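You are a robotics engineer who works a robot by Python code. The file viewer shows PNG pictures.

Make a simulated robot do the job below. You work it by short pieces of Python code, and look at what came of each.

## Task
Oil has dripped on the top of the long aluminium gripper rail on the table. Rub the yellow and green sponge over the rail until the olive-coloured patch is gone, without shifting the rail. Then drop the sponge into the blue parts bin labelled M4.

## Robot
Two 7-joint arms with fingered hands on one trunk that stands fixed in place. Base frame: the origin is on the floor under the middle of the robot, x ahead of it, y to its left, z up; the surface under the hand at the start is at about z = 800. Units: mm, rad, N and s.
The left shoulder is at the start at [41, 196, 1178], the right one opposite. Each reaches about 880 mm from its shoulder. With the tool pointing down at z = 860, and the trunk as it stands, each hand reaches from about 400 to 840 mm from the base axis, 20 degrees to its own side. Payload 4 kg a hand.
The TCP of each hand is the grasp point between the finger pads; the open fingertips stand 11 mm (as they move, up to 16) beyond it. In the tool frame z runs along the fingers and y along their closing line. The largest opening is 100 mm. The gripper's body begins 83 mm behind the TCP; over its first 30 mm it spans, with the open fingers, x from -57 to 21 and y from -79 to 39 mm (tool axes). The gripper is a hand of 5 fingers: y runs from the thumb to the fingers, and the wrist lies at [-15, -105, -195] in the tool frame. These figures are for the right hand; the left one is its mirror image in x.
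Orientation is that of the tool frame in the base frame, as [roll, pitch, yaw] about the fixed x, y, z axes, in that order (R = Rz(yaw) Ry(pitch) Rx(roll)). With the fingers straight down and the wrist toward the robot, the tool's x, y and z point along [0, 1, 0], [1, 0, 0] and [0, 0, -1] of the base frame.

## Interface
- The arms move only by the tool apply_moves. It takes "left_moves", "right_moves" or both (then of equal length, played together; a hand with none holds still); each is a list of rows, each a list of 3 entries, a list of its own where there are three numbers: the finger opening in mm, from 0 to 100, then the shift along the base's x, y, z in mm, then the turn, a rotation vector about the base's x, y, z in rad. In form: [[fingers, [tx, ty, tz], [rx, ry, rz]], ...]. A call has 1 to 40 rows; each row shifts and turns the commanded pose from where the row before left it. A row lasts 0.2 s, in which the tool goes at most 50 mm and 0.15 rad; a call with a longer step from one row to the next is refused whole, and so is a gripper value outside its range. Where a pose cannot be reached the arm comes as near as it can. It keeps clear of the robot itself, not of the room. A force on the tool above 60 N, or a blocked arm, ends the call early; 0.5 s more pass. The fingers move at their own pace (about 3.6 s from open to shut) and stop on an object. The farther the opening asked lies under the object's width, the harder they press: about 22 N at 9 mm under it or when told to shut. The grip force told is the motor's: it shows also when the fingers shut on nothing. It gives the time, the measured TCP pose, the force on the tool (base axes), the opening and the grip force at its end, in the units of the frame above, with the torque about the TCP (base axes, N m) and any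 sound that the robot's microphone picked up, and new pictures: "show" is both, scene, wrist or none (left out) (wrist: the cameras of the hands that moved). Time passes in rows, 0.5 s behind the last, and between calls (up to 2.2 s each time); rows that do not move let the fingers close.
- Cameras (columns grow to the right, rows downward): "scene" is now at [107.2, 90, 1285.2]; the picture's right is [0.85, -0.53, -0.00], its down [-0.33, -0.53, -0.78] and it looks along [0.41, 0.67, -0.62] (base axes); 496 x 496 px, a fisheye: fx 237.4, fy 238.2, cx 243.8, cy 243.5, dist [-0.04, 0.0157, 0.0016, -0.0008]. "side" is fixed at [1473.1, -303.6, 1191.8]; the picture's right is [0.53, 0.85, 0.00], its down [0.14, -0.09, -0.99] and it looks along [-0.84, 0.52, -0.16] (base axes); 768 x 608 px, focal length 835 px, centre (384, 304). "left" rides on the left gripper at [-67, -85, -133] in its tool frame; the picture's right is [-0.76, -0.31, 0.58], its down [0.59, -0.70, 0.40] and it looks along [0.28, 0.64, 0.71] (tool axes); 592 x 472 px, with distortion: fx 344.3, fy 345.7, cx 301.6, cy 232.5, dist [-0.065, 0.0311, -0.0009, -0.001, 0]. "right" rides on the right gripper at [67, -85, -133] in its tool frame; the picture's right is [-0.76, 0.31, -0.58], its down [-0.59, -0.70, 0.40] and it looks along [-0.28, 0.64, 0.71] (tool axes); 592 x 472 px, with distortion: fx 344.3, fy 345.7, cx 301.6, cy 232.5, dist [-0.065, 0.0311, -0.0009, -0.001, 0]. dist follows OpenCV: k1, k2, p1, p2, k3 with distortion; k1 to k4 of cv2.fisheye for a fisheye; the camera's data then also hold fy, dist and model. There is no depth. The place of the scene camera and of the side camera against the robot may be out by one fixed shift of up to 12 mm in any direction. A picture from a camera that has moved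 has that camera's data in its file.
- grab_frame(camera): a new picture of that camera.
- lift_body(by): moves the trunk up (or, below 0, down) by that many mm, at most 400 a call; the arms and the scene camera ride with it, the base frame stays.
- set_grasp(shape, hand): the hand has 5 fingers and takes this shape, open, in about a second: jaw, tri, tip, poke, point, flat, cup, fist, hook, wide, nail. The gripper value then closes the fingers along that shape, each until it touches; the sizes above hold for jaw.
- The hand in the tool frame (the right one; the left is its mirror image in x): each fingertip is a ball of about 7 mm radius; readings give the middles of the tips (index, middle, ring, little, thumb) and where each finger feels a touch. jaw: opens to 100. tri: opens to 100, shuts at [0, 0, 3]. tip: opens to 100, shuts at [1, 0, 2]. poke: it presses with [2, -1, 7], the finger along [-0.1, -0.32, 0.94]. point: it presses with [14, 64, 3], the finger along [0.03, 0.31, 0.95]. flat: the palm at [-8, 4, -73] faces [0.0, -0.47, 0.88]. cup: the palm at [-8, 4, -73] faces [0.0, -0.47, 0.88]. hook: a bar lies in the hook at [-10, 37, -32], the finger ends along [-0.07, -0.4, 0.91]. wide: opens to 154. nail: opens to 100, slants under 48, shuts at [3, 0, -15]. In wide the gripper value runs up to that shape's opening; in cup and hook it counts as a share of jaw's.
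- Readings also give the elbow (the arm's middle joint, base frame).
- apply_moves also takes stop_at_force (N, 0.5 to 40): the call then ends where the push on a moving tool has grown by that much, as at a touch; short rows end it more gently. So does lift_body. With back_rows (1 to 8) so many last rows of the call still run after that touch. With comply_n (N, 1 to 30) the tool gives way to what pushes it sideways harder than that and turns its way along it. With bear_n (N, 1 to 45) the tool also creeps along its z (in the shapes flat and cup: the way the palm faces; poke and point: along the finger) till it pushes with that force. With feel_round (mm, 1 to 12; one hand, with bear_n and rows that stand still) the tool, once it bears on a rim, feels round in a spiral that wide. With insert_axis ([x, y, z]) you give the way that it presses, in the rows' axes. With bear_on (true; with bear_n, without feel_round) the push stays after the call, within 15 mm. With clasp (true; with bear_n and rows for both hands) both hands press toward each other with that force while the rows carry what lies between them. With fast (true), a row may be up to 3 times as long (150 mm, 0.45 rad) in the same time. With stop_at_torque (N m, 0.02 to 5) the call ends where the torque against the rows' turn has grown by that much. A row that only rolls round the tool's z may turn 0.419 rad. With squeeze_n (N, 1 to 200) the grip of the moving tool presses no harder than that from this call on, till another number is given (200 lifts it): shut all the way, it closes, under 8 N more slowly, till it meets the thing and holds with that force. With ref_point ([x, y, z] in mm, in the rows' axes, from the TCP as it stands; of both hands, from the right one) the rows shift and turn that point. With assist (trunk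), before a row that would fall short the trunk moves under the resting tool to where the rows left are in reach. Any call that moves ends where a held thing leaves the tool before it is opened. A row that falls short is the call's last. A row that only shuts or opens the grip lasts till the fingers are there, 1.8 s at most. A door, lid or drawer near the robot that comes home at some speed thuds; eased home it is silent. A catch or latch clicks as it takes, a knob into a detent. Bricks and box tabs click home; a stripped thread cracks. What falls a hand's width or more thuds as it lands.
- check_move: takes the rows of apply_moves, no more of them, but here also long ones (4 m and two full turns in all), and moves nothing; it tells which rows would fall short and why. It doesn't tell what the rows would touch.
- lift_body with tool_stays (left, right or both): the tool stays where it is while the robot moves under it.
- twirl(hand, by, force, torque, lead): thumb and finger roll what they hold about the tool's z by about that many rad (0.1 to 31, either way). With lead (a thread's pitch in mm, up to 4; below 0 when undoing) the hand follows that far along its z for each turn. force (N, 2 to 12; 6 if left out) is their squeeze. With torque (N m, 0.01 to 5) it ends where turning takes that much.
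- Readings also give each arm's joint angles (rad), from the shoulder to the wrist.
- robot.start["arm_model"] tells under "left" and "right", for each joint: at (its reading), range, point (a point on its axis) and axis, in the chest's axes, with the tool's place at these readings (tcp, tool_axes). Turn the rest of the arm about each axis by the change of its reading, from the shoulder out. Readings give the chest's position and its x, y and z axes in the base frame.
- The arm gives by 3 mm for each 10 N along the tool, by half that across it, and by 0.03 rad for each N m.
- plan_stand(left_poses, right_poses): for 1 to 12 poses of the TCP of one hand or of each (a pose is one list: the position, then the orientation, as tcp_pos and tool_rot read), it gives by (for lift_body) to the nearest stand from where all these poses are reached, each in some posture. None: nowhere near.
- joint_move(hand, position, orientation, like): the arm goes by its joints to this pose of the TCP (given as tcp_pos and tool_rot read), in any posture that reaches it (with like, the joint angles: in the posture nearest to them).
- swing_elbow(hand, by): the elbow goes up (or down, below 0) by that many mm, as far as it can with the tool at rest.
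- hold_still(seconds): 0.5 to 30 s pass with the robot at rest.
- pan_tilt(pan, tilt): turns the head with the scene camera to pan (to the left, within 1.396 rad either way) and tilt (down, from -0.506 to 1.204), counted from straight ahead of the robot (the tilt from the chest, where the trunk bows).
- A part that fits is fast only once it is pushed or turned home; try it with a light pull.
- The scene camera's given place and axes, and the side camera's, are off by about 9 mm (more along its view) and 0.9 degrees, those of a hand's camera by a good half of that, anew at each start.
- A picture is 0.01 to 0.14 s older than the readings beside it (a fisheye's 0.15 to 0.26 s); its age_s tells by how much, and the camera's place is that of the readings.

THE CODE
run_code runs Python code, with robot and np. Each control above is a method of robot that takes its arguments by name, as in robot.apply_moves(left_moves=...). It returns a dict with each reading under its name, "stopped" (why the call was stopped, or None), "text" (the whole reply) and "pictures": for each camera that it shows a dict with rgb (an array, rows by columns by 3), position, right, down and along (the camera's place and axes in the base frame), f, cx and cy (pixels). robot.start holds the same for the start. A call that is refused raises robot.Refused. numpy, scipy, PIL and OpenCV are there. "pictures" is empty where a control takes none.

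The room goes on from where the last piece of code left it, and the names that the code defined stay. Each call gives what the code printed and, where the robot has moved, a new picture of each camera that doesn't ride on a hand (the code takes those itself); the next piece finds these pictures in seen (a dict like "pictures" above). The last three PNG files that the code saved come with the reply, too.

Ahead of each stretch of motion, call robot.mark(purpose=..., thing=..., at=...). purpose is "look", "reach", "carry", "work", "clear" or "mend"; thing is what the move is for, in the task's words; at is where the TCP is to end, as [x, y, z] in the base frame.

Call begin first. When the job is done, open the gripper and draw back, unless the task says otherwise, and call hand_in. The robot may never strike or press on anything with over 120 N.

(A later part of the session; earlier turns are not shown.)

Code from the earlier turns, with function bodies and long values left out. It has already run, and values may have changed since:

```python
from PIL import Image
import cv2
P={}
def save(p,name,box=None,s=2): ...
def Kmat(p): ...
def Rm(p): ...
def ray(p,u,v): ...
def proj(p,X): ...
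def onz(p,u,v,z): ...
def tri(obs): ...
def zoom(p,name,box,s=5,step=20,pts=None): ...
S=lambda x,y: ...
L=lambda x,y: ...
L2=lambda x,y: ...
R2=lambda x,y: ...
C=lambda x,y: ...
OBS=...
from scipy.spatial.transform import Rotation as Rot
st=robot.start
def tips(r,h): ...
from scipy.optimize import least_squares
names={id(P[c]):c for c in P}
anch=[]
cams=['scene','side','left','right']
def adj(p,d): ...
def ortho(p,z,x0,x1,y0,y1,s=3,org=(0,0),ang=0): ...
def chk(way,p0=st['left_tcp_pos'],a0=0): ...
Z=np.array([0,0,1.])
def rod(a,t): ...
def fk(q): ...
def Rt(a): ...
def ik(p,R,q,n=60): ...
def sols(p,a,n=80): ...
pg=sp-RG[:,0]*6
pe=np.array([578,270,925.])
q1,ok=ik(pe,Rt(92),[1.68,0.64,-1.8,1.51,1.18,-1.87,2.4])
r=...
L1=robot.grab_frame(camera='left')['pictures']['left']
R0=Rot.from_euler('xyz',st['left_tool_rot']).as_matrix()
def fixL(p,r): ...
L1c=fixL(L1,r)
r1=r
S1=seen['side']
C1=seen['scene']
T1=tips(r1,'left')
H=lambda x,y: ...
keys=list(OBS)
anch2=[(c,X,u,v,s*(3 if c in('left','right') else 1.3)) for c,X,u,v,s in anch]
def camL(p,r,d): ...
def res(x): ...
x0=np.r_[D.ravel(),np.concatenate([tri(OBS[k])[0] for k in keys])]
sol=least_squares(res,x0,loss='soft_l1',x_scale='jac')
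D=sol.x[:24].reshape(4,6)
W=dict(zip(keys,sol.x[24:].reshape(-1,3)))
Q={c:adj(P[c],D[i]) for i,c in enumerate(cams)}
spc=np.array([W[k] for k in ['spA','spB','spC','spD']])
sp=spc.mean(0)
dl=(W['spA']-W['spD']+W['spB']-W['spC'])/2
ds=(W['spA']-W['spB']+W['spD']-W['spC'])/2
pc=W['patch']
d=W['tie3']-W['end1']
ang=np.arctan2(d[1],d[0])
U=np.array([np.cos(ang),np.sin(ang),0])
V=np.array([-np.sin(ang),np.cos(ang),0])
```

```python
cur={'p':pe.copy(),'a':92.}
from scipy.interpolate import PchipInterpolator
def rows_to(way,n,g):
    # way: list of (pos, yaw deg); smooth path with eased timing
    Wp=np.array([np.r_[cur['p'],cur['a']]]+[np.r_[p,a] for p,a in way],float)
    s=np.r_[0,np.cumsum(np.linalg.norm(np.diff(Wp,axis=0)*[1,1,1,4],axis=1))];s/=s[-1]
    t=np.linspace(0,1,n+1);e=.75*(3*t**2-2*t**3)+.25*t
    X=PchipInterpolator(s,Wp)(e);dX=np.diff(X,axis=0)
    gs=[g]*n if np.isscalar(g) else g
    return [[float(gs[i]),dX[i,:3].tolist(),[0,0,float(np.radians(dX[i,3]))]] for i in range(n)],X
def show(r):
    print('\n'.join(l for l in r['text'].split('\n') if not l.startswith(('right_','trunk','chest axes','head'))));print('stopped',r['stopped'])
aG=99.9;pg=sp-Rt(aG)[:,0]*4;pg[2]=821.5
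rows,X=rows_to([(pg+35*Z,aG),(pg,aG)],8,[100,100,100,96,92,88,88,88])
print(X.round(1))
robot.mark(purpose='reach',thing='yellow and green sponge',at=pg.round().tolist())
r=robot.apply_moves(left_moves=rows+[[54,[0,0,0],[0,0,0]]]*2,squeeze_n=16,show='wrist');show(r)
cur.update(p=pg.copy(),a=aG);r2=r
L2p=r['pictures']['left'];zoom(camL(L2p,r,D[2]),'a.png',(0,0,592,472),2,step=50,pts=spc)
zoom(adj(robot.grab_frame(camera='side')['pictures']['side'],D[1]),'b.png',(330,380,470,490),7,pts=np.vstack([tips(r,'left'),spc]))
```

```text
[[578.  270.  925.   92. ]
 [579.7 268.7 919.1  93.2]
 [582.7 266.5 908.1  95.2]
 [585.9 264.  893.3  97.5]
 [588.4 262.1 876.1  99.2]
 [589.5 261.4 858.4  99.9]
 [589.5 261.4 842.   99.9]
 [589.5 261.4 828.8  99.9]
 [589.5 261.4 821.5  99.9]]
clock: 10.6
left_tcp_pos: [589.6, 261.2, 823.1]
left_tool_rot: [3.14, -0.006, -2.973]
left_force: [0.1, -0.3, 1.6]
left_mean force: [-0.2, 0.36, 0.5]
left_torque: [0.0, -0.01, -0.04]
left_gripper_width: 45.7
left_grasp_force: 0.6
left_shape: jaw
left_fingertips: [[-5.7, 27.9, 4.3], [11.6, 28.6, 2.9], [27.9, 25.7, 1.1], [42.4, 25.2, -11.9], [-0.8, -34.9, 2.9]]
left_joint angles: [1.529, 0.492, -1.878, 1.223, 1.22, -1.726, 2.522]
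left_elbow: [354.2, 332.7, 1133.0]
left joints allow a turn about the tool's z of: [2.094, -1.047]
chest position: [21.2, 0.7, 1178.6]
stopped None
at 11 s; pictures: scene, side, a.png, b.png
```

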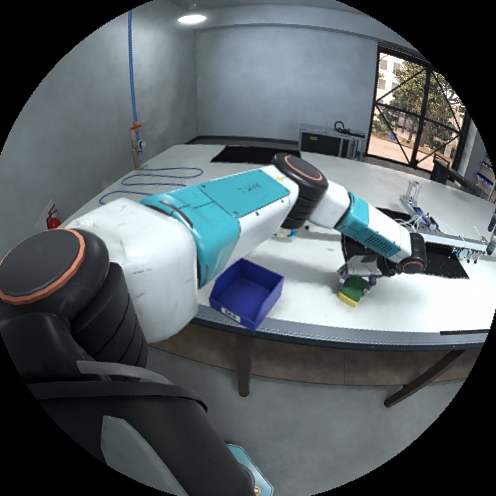

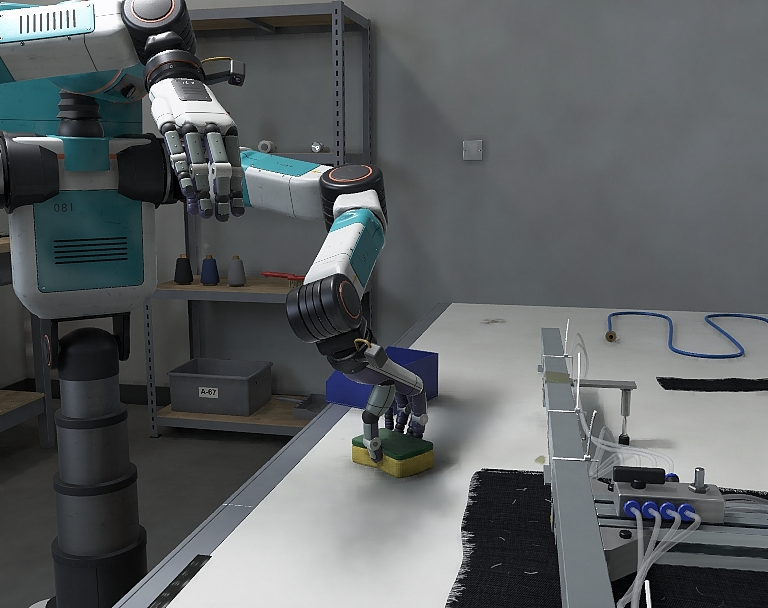

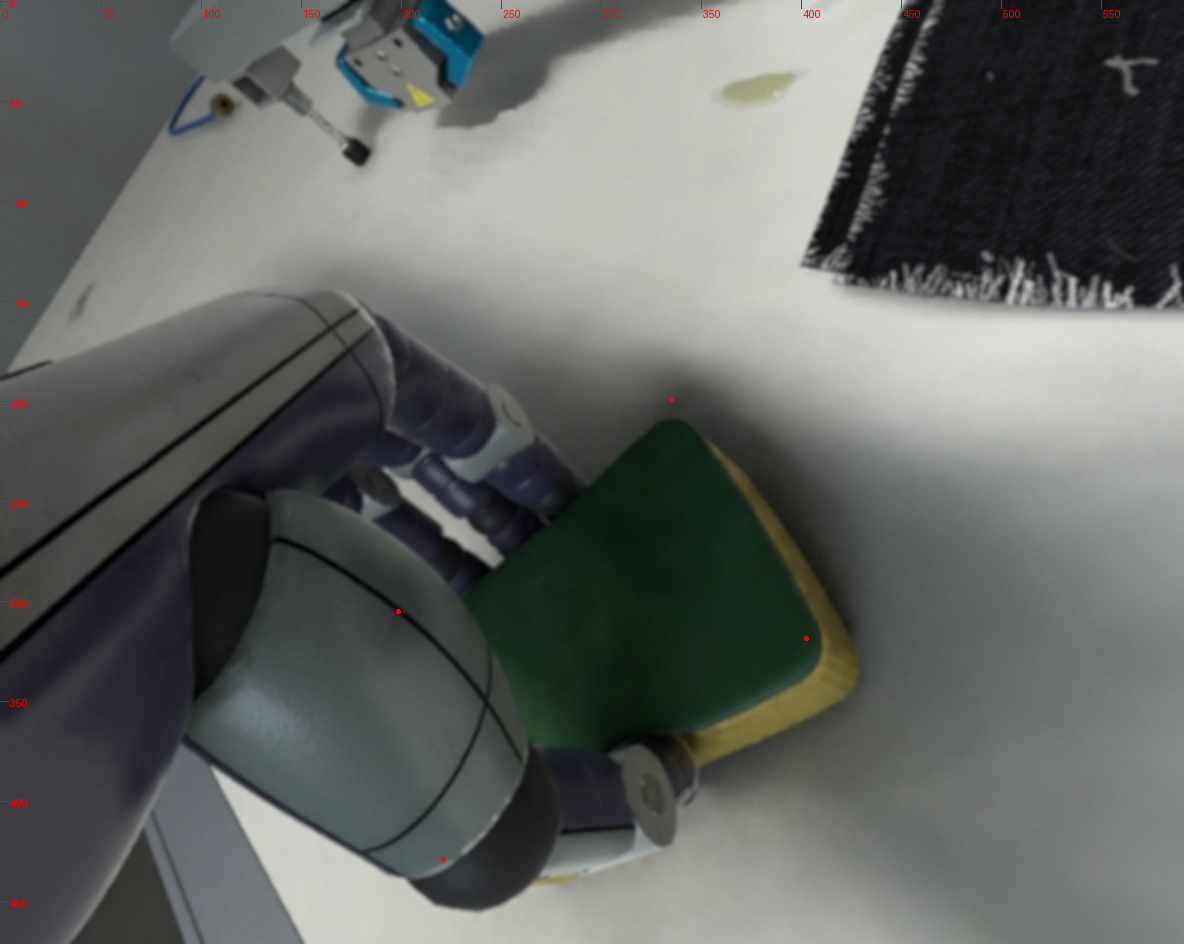

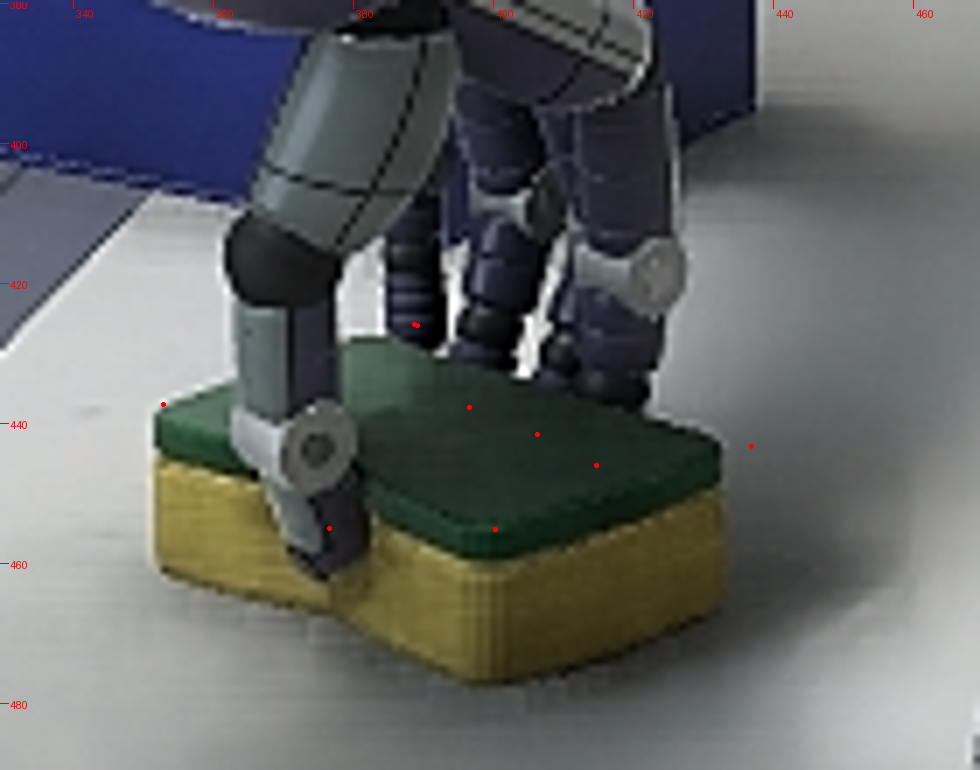

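```python
print(r2['text'])
r=robot.hold_still(seconds=0.5);show(r)
zoom(adj(robot.grab_frame(camera='side')['pictures']['side'],D[1]),'b.png',(330,380,470,490),7,pts=np.vstack([tips(r,'left'),spc]))
```

```text
clock: 10.6
left_tcp_pos: [589.6, 261.2, 823.1]
left_tool_rot: [3.14, -0.006, -2.973]
left_force: [0.1, -0.3, 1.6]
left_mean force: [-0.2, 0.36, 0.5]
left_torque: [0.0, -0.01, -0.04]
left_gripper_width: 45.7
left_grasp_force: 0.6
left_shape: jaw
left_fingertips: [[-5.7, 27.9, 4.3], [11.6, 28.6, 2.9], [27.9, 25.7, 1.1], [42.4, 25.2, -11.9], [-0.8, -34.9, 2.9]]
left_joint angles: [1.529, 0.492, -1.878, 1.223, 1.22, -1.726, 2.522]
left_elbow: [354.2, 332.7, 1133.0]
right_tcp_pos: [622.9, 9.7, 1144.6]
right_tool_rot: [-3.14, 0.0, 1.571]
right_force: [-0.1, -0.5, 0.5]
right_mean force: [0.3, -0.12, -0.19]
right_torque: [0.04, 0.01, -0.01]
right_gripper_width: 100.0
right_grasp_force: 0.1
right_shape: jaw
right_fingertips: [[6.4, 55.3, -0.9], [-11.7, 57.5, 3.8], [-27.8, 56.7, 0.0], [-42.9, 52.6, -20.5], [-0.2, -58.5, 3.2]]
right_joint angles: [1.983, 0.323, -1.592, 1.433, -1.843, 1.417, -2.007]
right_elbow: [356.5, -274.8, 1288.2]
left joints allow a turn about the tool's z of: [2.094, -1.047]
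trunk travel left (down, up): [-376.0, 371.0]
chest position: [21.2, 0.7, 1178.6]
chest axes: [[0.9975, 0.0001, -0.0712], [-0.0001, 1.0, 0.0], [0.0712, 0.0, 0.9975]]
head pan, tilt: [1.018, 0.67]
clock: 11.1
left_tcp_pos: [589.5, 261.3, 823.0]
left_tool_rot: [3.14, -0.006, -2.973]
left_force: [-0.7, -0.5, -0.3]
left_mean force: [-0.5, 0.37, 1.18]
left_torque: [-0.04, 0.0, -0.02]
left_gripper_width: 45.9
left_grasp_force: 0.2
left_shape: jaw
left_fingertips: [[-5.7, 27.9, 4.3], [11.6, 28.6, 2.9], [27.9, 25.7, 1.1], [43.1, 23.7, -12.0], [-0.8, -34.9, 2.9]]
left_joint angles: [1.529, 0.492, -1.878, 1.223, 1.22, -1.726, 2.522]
left_elbow: [354.2, 332.7, 1133.0]
chest position: [21.1, 0.8, 1178.6]
stopped None
at 11 s; pictures: scene, side, b.png
```

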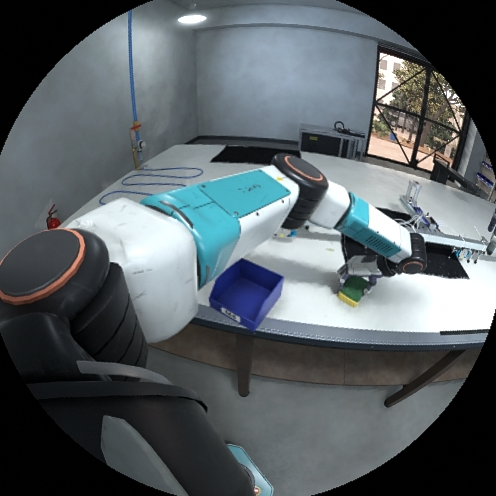

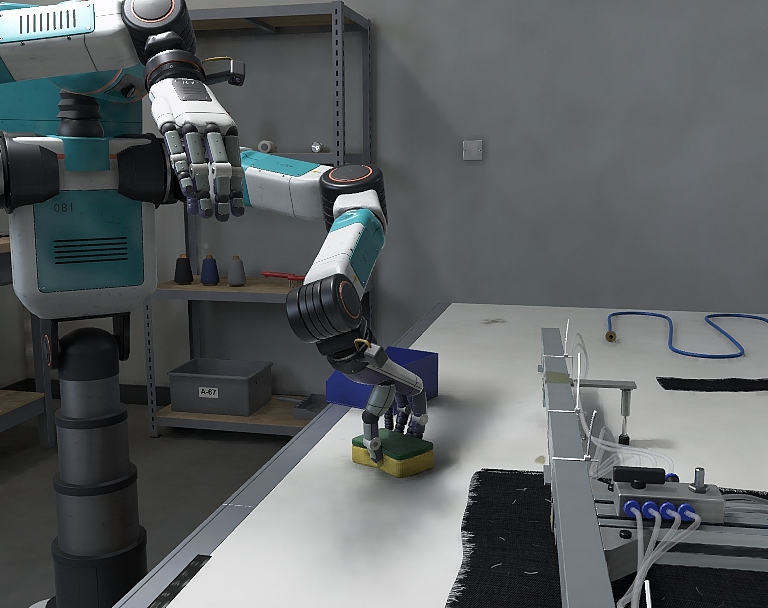

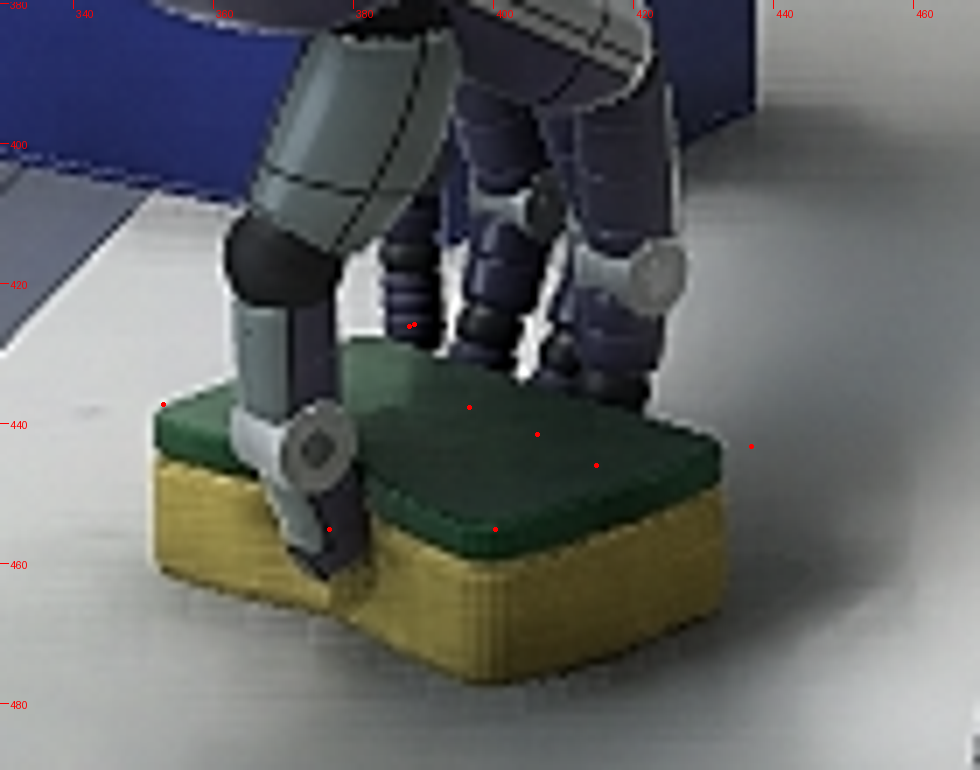

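```python
r=robot.apply_moves(left_moves=[[43,[0,0,0],[0,0,0]]],show='wrist');show(r)
L3p=r['pictures']['left'];r3=r;zoom(camL(L3p,r,D[2]),'a.png',(150,150,480,472),3,step=50,pts=spc)
zoom(adj(robot.grab_frame(camera='side')['pictures']['side'],D[1]),'b.png',(330,380,470,490),7,pts=np.vstack([tips(r,'left'),spc]))
```

```text
clock: 11.8
left_tcp_pos: [589.6, 261.3, 822.9]
left_tool_rot: [3.14, -0.006, -2.973]
left_force: [-0.5, -0.4, 0.3]
left_mean force: [-0.32, 0.16, 0.71]
left_torque: [-0.03, -0.02, 0.01]
left_gripper_width: 42.6
left_grasp_force: 3.8
left_shape: jaw
left_fingertips: [[-6.7, 25.4, 4.1], [11.1, 25.8, 2.4], [27.9, 25.7, 1.1], [43.1, 23.7, -12.0], [-1.1, -29.7, 1.7]]
left_joint angles: [1.529, 0.492, -1.878, 1.223, 1.22, -1.726, 2.522]
left_elbow: [354.2, 332.7, 1133.0]
left joints allow a turn about the tool's z of: [2.094, -1.047]
chest position: [21.2, 0.7, 1178.6]
stopped None
at 12 s; pictures: scene, side, a.png, b.png
```

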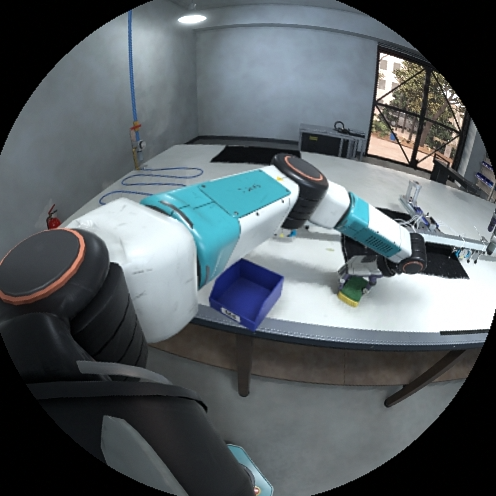

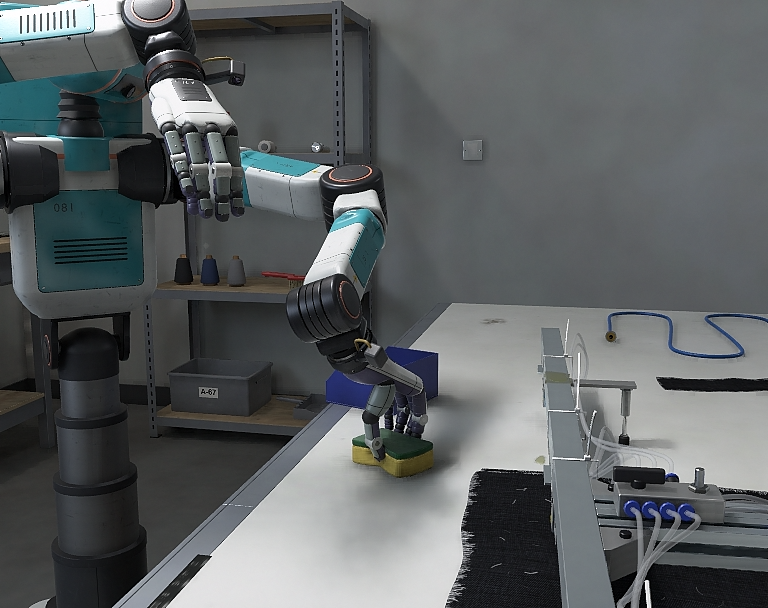

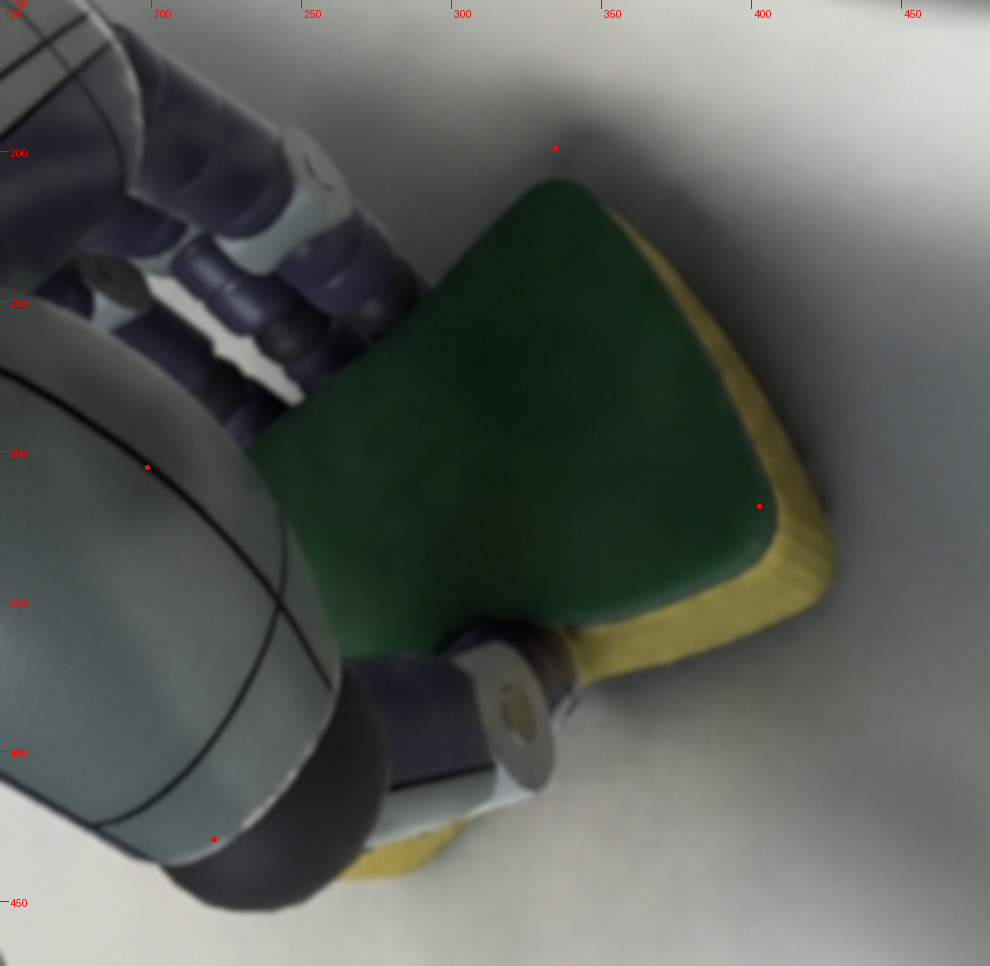

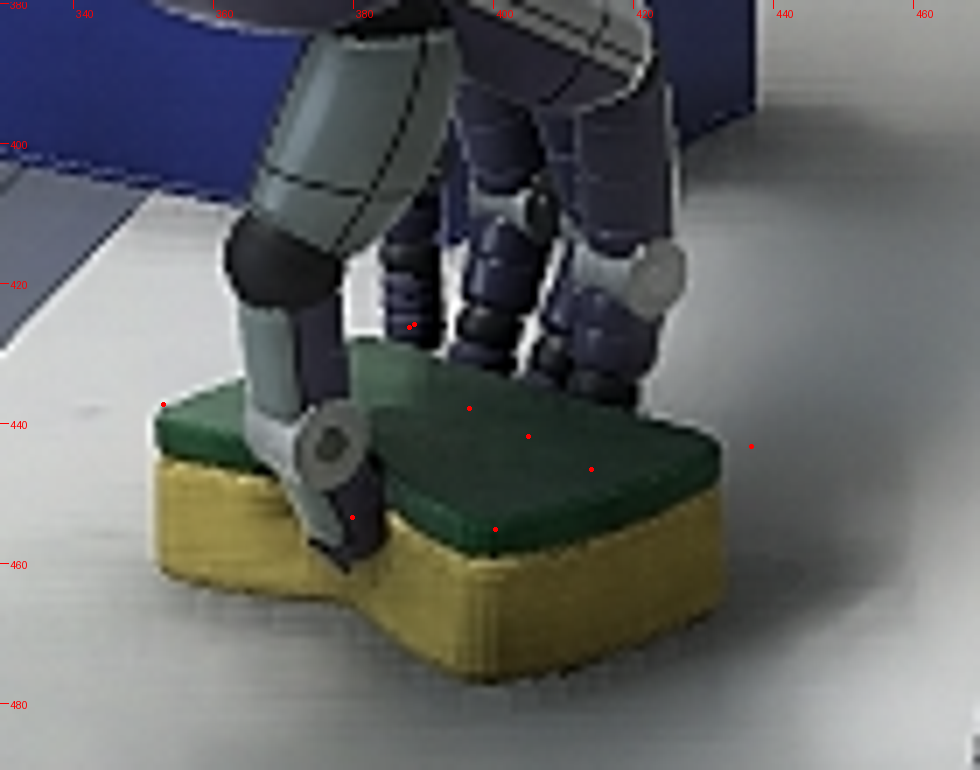

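```python
aW=np.degrees(ang)+90
hov=pc+2.5*V+4*U+38*Z
G=38
rows,X=rows_to([(pg+45*Z+4*V,aG-2),(pc+25*U-150*V+30*Z,80),(pc+10*U-60*V+58*Z,56),(hov,aW)],15,G)
print(X.round())
robot.mark(purpose='carry',thing='yellow and green sponge',at=hov.round().tolist())
r=robot.apply_moves(left_moves=[[G,[0,0,0],[0,0,0]]]+rows,show='wrist');show(r)
cur.update(p=hov.copy(),a=aW)
def look(r,pts=None):
    global Lw,Sw
    Lw=camL(robot.grab_frame(camera='left')['pictures']['left'],r,D[2])
    Sw=adj(robot.grab_frame(camera='side')['pictures']['side'],D[1])
    zoom(Lw,'a.png',(0,0,592,472),2,step=50,pts=pts)
    zoom(Sw,'b.png',(500,300,640,430),7,pts=pts)
pcor=np.array([pc+a*U+b*V for a in(-30,30) for b in (-15,15)]+[W['tie1'],W['tie2'],W['tie2tip']])
look(r,pcor);r4=r;L4=Lw;S4=Sw
```

```text
[[589. 261. 822. 100.]
 [590. 262. 832. 100.]
 [591. 263. 848.  99.]
 [592. 265. 868.  98.]
 [596. 270. 889.  95.]
 [601. 281. 912.  91.]
 [609. 297. 933.  85.]
 [618. 313. 947.  79.]
 [628. 330. 958.  73.]
 [639. 349. 966.  67.]
 [651. 369. 972.  61.]
 [664. 387. 974.  56.]
 [676. 405. 971.  53.]
 [687. 420. 965.  51.]
 [696. 432. 958.  50.]
 [701. 440. 954.  49.]]
clock: 15.5
left_tcp_pos: [702.4, 440.8, 953.8]
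left_tool_rot: [-3.138, -0.003, 2.429]
left_force: [0.4, -0.3, 0.0]
left_torque: [0.02, 0.01, 0.02]
left_gripper_width: 35.5
left_grasp_force: 0.8
left_shape: jaw
left_fingertips: [[-6.3, 24.2, 4.5], [11.3, 24.4, 4.1], [27.6, 20.2, 0.8], [43.0, 20.2, -11.8], [-1.1, -33.7, 3.8]]
left_joint angles: [1.728, 0.763, -1.843, 1.012, 1.122, -1.168, 1.258]
left_elbow: [310.3, 413.0, 1191.0]
left joints allow a turn about the tool's z of: [1.396, -0.698]
chest position: [21.2, 0.9, 1177.3]
stopped None
at 16 s; pictures: scene, side, a.png, b.png
```

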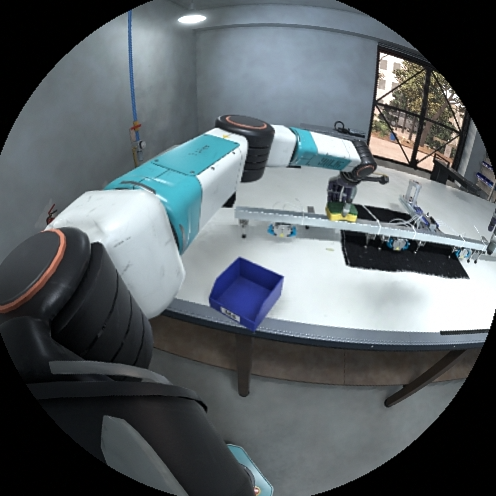

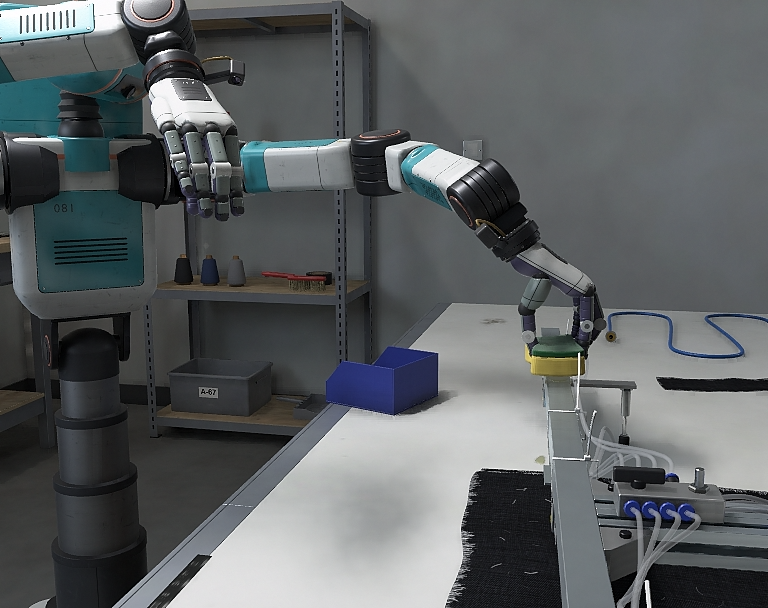

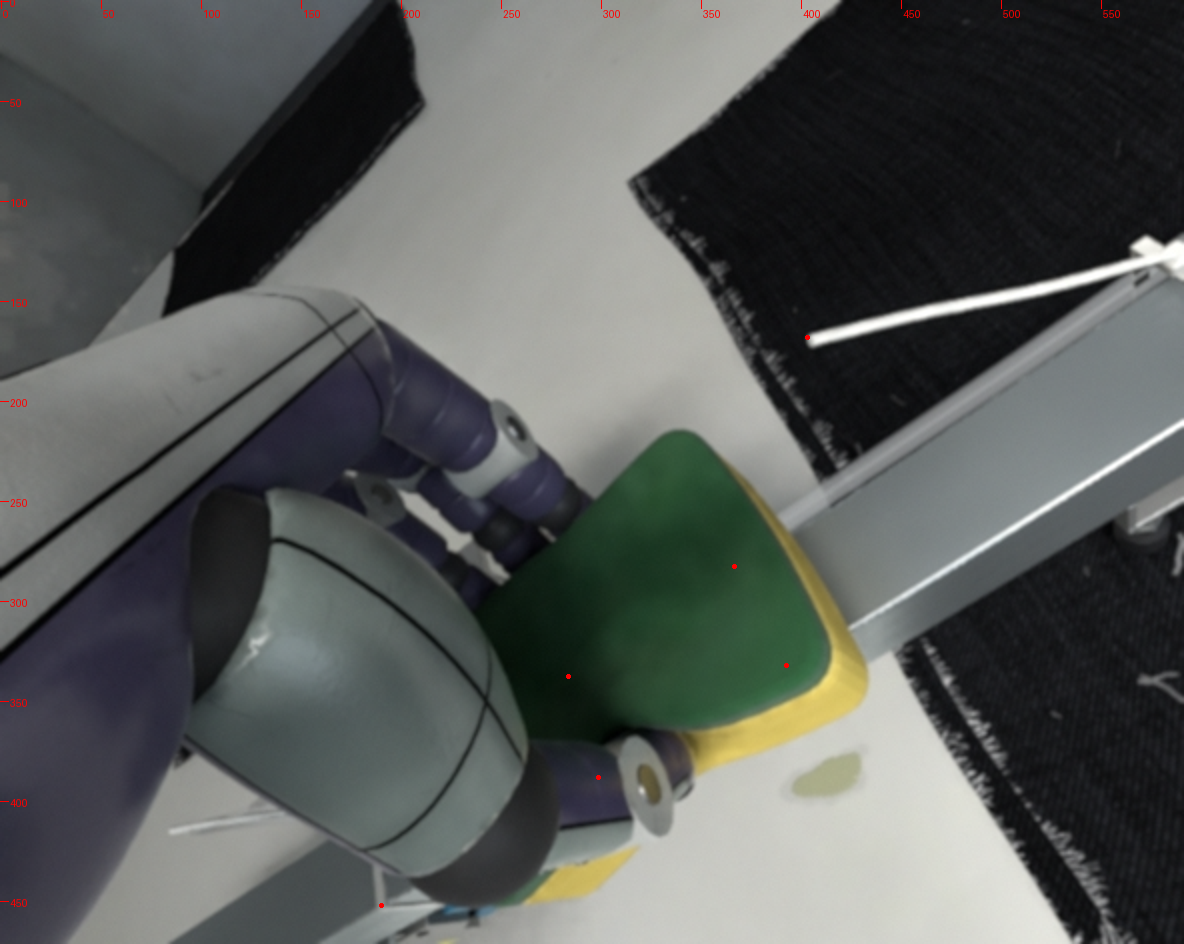

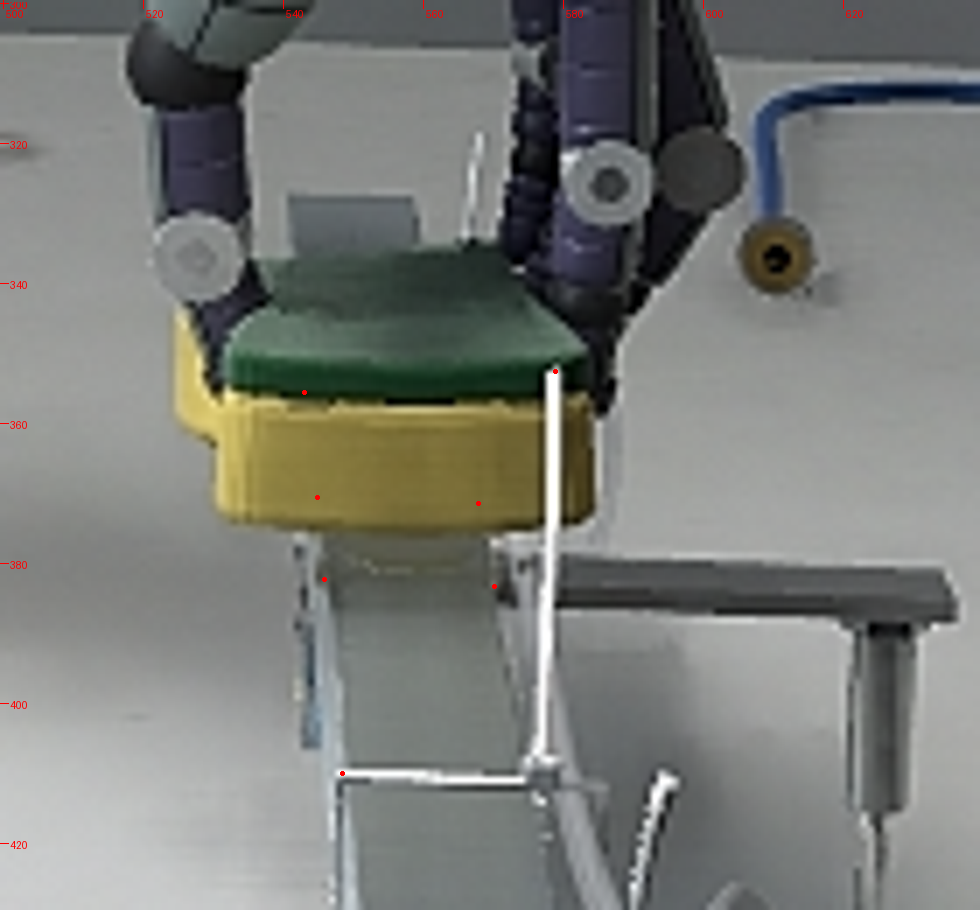

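```python
B=np.array([U,V,Z])
def rel(r): print('uvz',(B@(np.array(r['left_tcp_pos'])-pc)).round(1),'F uvz',(B@np.array(r['left_force'])).round(1))
robot.mark(purpose='work',thing='olive-coloured patch on the rail',at=(hov-18*Z).round().tolist())
r=robot.apply_moves(left_moves=[[G,[0,0,-6],[0,0,0]],[G,[0,0,-3],[0,0,0]]]+[[G,[0,0,0],[0,0,0]]]*4,bear_n=4);show(r);rel(r)
look(r,pcor)
```

```text
clock: 17.2
left_tcp_pos: [701.5, 438.9, 937.7]
left_tool_rot: [-3.139, -0.004, 2.427]
left_force: [0.5, -0.4, 1.9]
left_mean force: [0.04, 0.05, 1.15]
left_torque: [0.0, 0.04, -0.01]
left_gripper_width: 35.8
left_grasp_force: 0.6
left_shape: jaw
left_fingertips: [[-6.3, 24.2, 4.5], [11.3, 24.4, 4.1], [27.6, 20.2, 0.8], [43.0, 20.2, -11.8], [-0.8, -34.2, 2.9]]
left_joint angles: [1.695, 0.757, -1.841, 1.004, 1.107, -1.143, 1.276]
left_elbow: [310.5, 413.2, 1184.6]
left joints allow a turn about the tool's z of: [1.396, -0.698]
chest position: [21.0, 0.7, 1177.3]
stopped None
uvz [ 4.9  2.2 21.8] F uvz [0.6 0.  1.9]
at 17 s; pictures: scene, side, a.png, b.png
```

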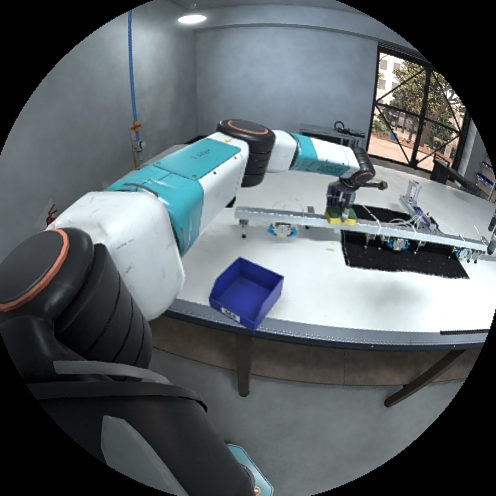

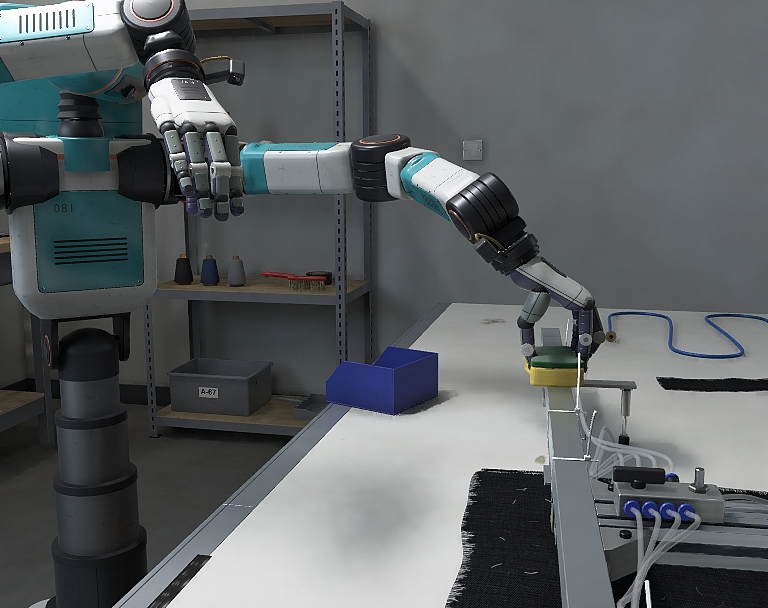

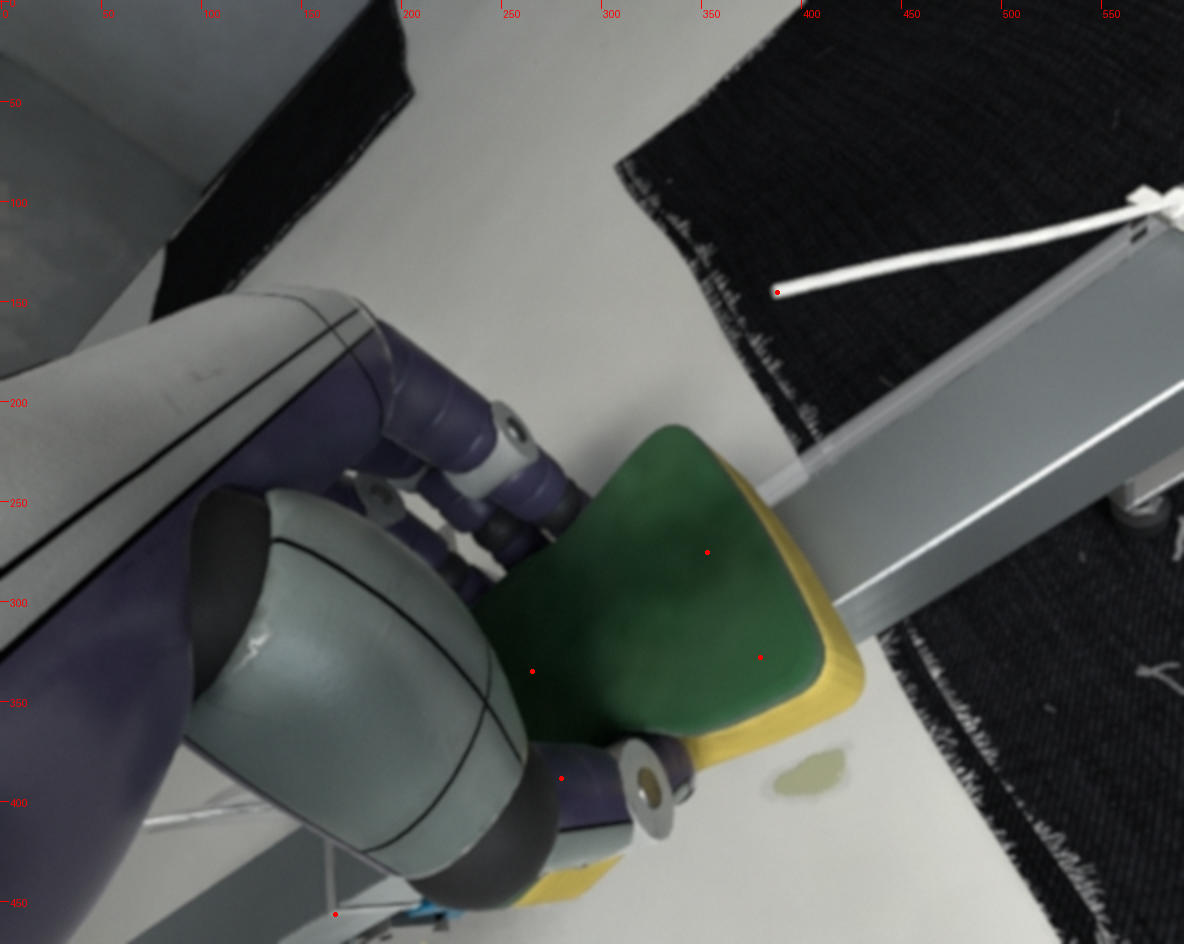

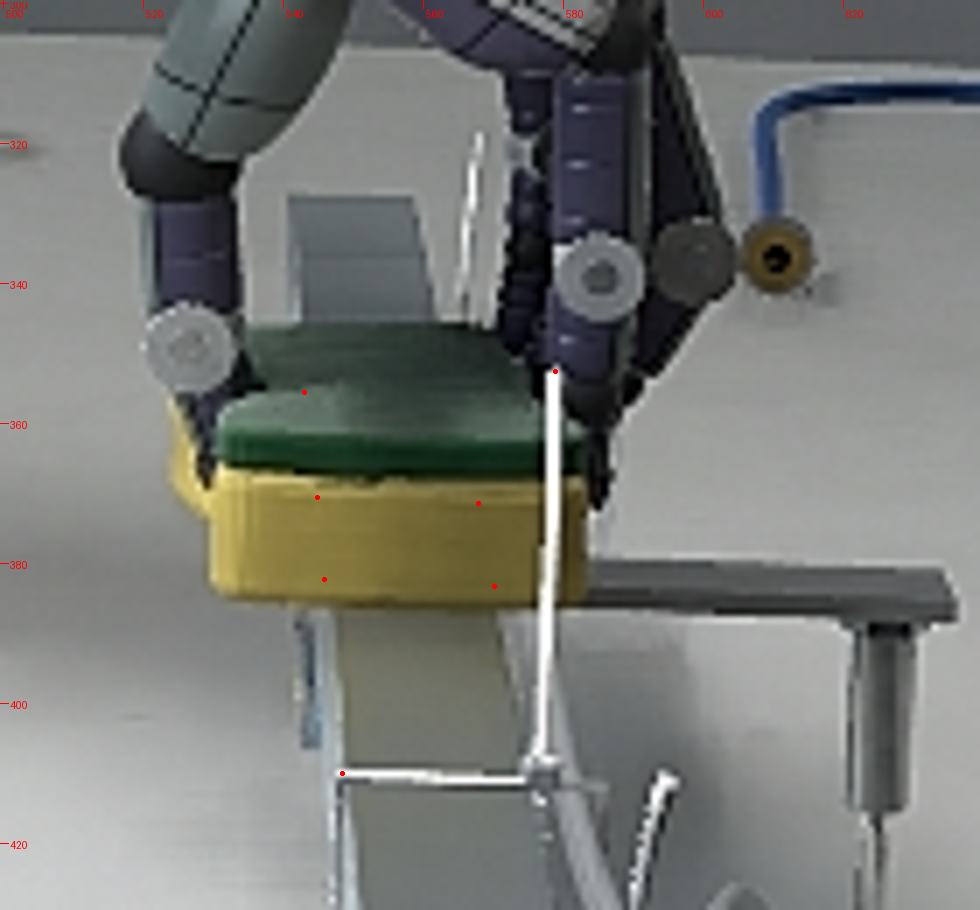

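```python
ucur=4.
def strokes(us,g):
    global ucur
    rows=[]
    for u in us:
        n=max(2,int(round(abs(u-ucur)/17)))
        e=(1-np.cos(np.linspace(0,np.pi,n+1)))/2*.6+.4*np.linspace(0,1,n+1)
        for de in np.diff(e): rows.append([g,(U*(u-ucur)*de).tolist(),[0,0,0]])
        ucur=u
    return rows
robot.mark(purpose='work',thing='olive-coloured patch on the rail',at=(pc-40*U+2.5*V+19*Z).round().tolist())
rows=strokes([42,-40,42,-40],G);print(len(rows))
r=robot.apply_moves(left_moves=rows,bear_n=4);show(r);rel(r)
look(r,pcor)
```

```text
17
clock: 21.1
left_tcp_pos: [670.7, 465.8, 933.8]
left_tool_rot: [3.14, 0.001, 2.423]
left_force: [1.6, -0.3, 4.2]
left_torque: [0.0, 0.03, -0.03]
left_gripper_width: 36.3
left_grasp_force: 0.5
left_shape: jaw
left_fingertips: [[-6.3, 24.2, 4.5], [11.3, 24.4, 4.1], [27.6, 20.2, 0.8], [43.0, 20.2, -11.8], [-0.8, -34.2, 2.9]]
left_joint angles: [1.663, 0.901, -1.763, 1.162, 1.028, -1.168, 1.286]
left_elbow: [277.7, 447.6, 1175.0]
left joints allow a turn about the tool's z of: [1.571, -0.873]
chest position: [21.1, 0.4, 1177.3]
stopped None
uvz [-36.    2.2  17.9] F uvz [1.4 0.8 4.2]
at 21 s; pictures: scene, side, a.png, b.png
```

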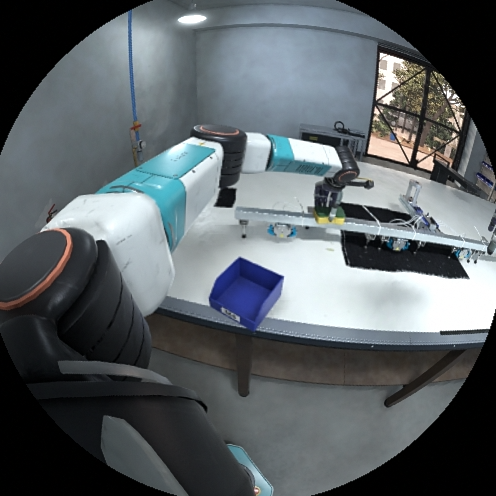

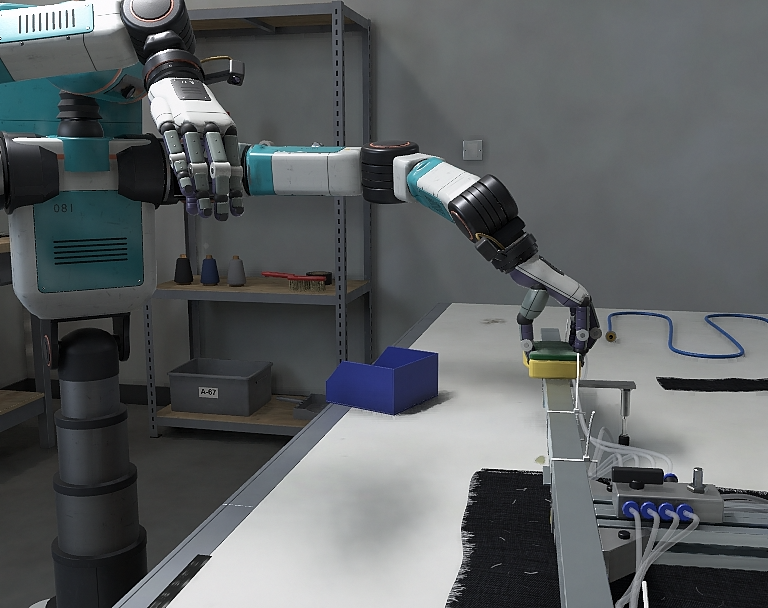

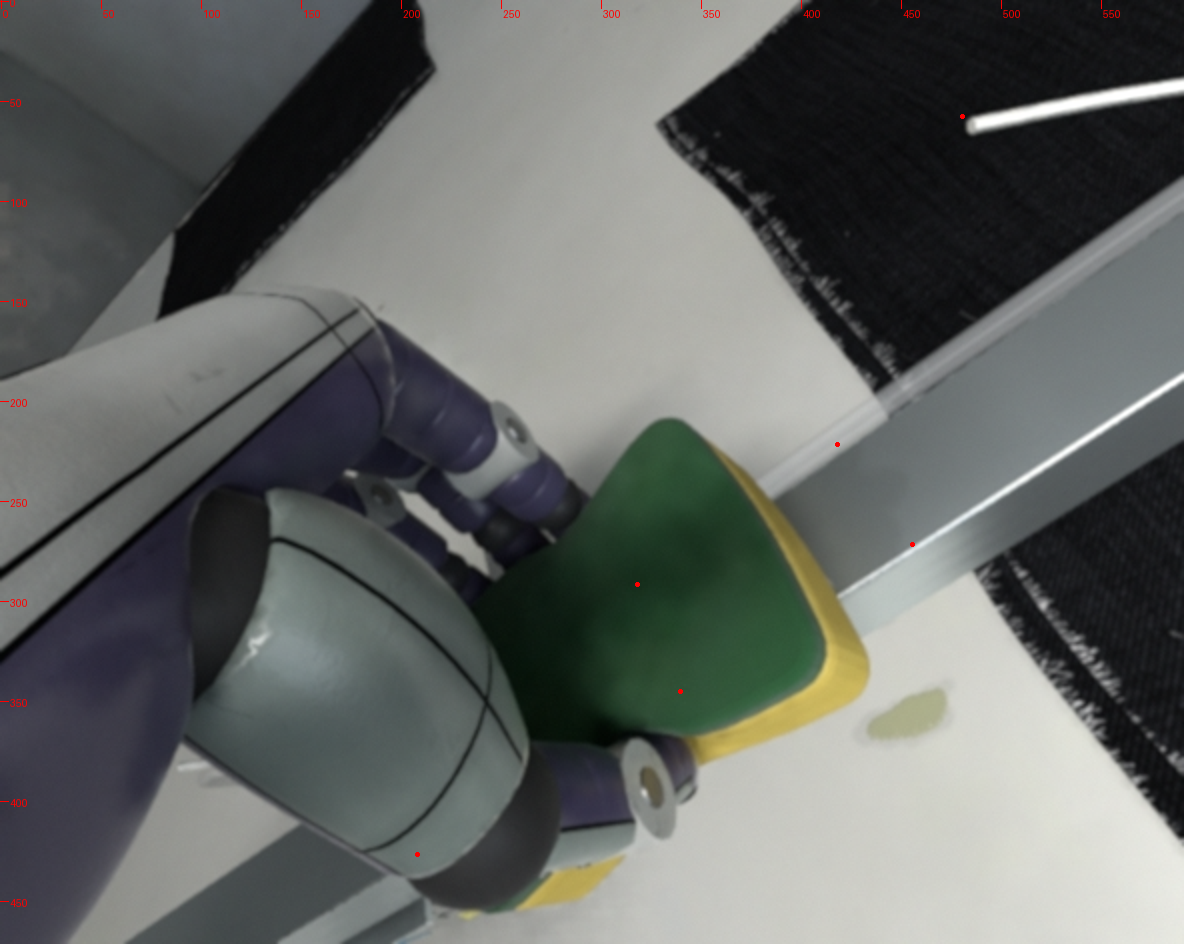

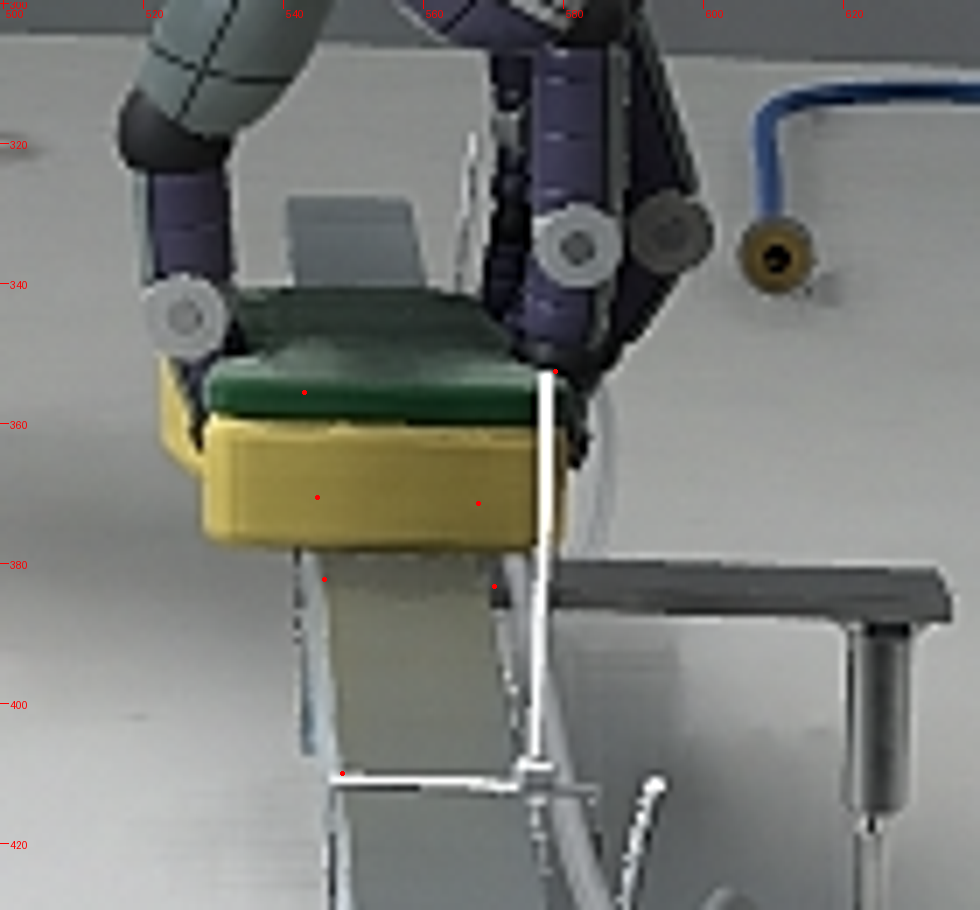

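```python
r5=r;L5=Lw;S5=Sw
def grab(c,n=4):
    ps=[robot.grab_frame(camera=c)['pictures'][c] for _ in range(n)]
    p=dict(ps[0]);p['rgb']=np.mean([q['rgb'] for q in ps],0).round().astype(np.uint8);return p
def shift(a,b,box):
    A=cv2.cvtColor(a,cv2.COLOR_RGB2GRAY).astype(np.float32);Bm=cv2.cvtColor(b,cv2.COLOR_RGB2GRAY).astype(np.float32)
    w=np.array([[1,0,box[0]],[0,1,box[1]]],np.float32)
    try: cc,w=cv2.findTransformECC(A[box[1]:box[3],box[0]:box[2]],Bm,w,cv2.MOTION_TRANSLATION,(3,100,1e-5),None,3)
    except Exception as e: return None
    return (w[:,2]-box[:2]).round(2),round(cc,3)
def railshift():
    global Sn,Rn
    Sn=grab('side',1);Rn=grab('right',1)
    for n,b in {'manifold':(612,465,725,525),'foot':(612,425,636,450),'arm':(600,378,640,415),'tie3':(548,450,595,466),'tie2':(546,404,584,416),'hose(fixed)':(600,330,760,365),'bin':(325,345,445,420)}.items(): print('side',n,shift(P['side']['rgb'],Sn['rgb'],b))
    for n,b in {'gripper':(60,82,140,118),'manifold':(180,10,235,70),'farend':(400,105,455,142),'grip2':(270,105,335,135),'ruler(fixed)':(205,290,320,338),'cloth':(230,160,310,182)}.items(): print('right',n,shift(P['right']['rgb'],Rn['rgb'],b))
railshift()
save(np.hstack([P['side']['rgb'][300:608,500:768],Sn['rgb'][300:608,500:768]]),'a.png',None,2.5)
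save(np.vstack([P['right']['rgb'][0:200,0:480],Rn['rgb'][0:200,0:480]]),'b.png',None,2.5)
o=ortho(L5,pc[2],-20,100,-35,35,8,pc[:2],ang);o2=np.clip((o.astype(float)-80)*3.5,0,255).astype(np.uint8)
Image.fromarray(np.vstack([o,o2])).save('c.png')
```

```text
side manifold (array([-1.5 ,  0.23]), 0.992)
side foot (array([-0.24, -0.12]), 0.938)
side arm (array([-0.5, -0.1]), 0.957)
side tie3 (array([-0.8 ,  0.66]), 0.922)
side tie2 (array([-0.63,  0.64]), 0.911)
side hose(fixed) (array([0.13, 0.03]), 0.991)
side bin (array([0.08, 0.15]), 0.992)
right gripper (array([-0.46,  0.3 ]), 0.995)
right manifold (array([-0.19,  0.2 ]), 0.994)
right farend (array([-0.19, -0.03]), 0.995)
right grip2 (array([-0.26,  0.01]), 0.995)
right ruler(fixed) (array([-0.34, -0.44]), 0.999)
right cloth (array([-0.22, -0.38]), 0.999)
at 21 s; pictures: a.png, b.png, c.png
```

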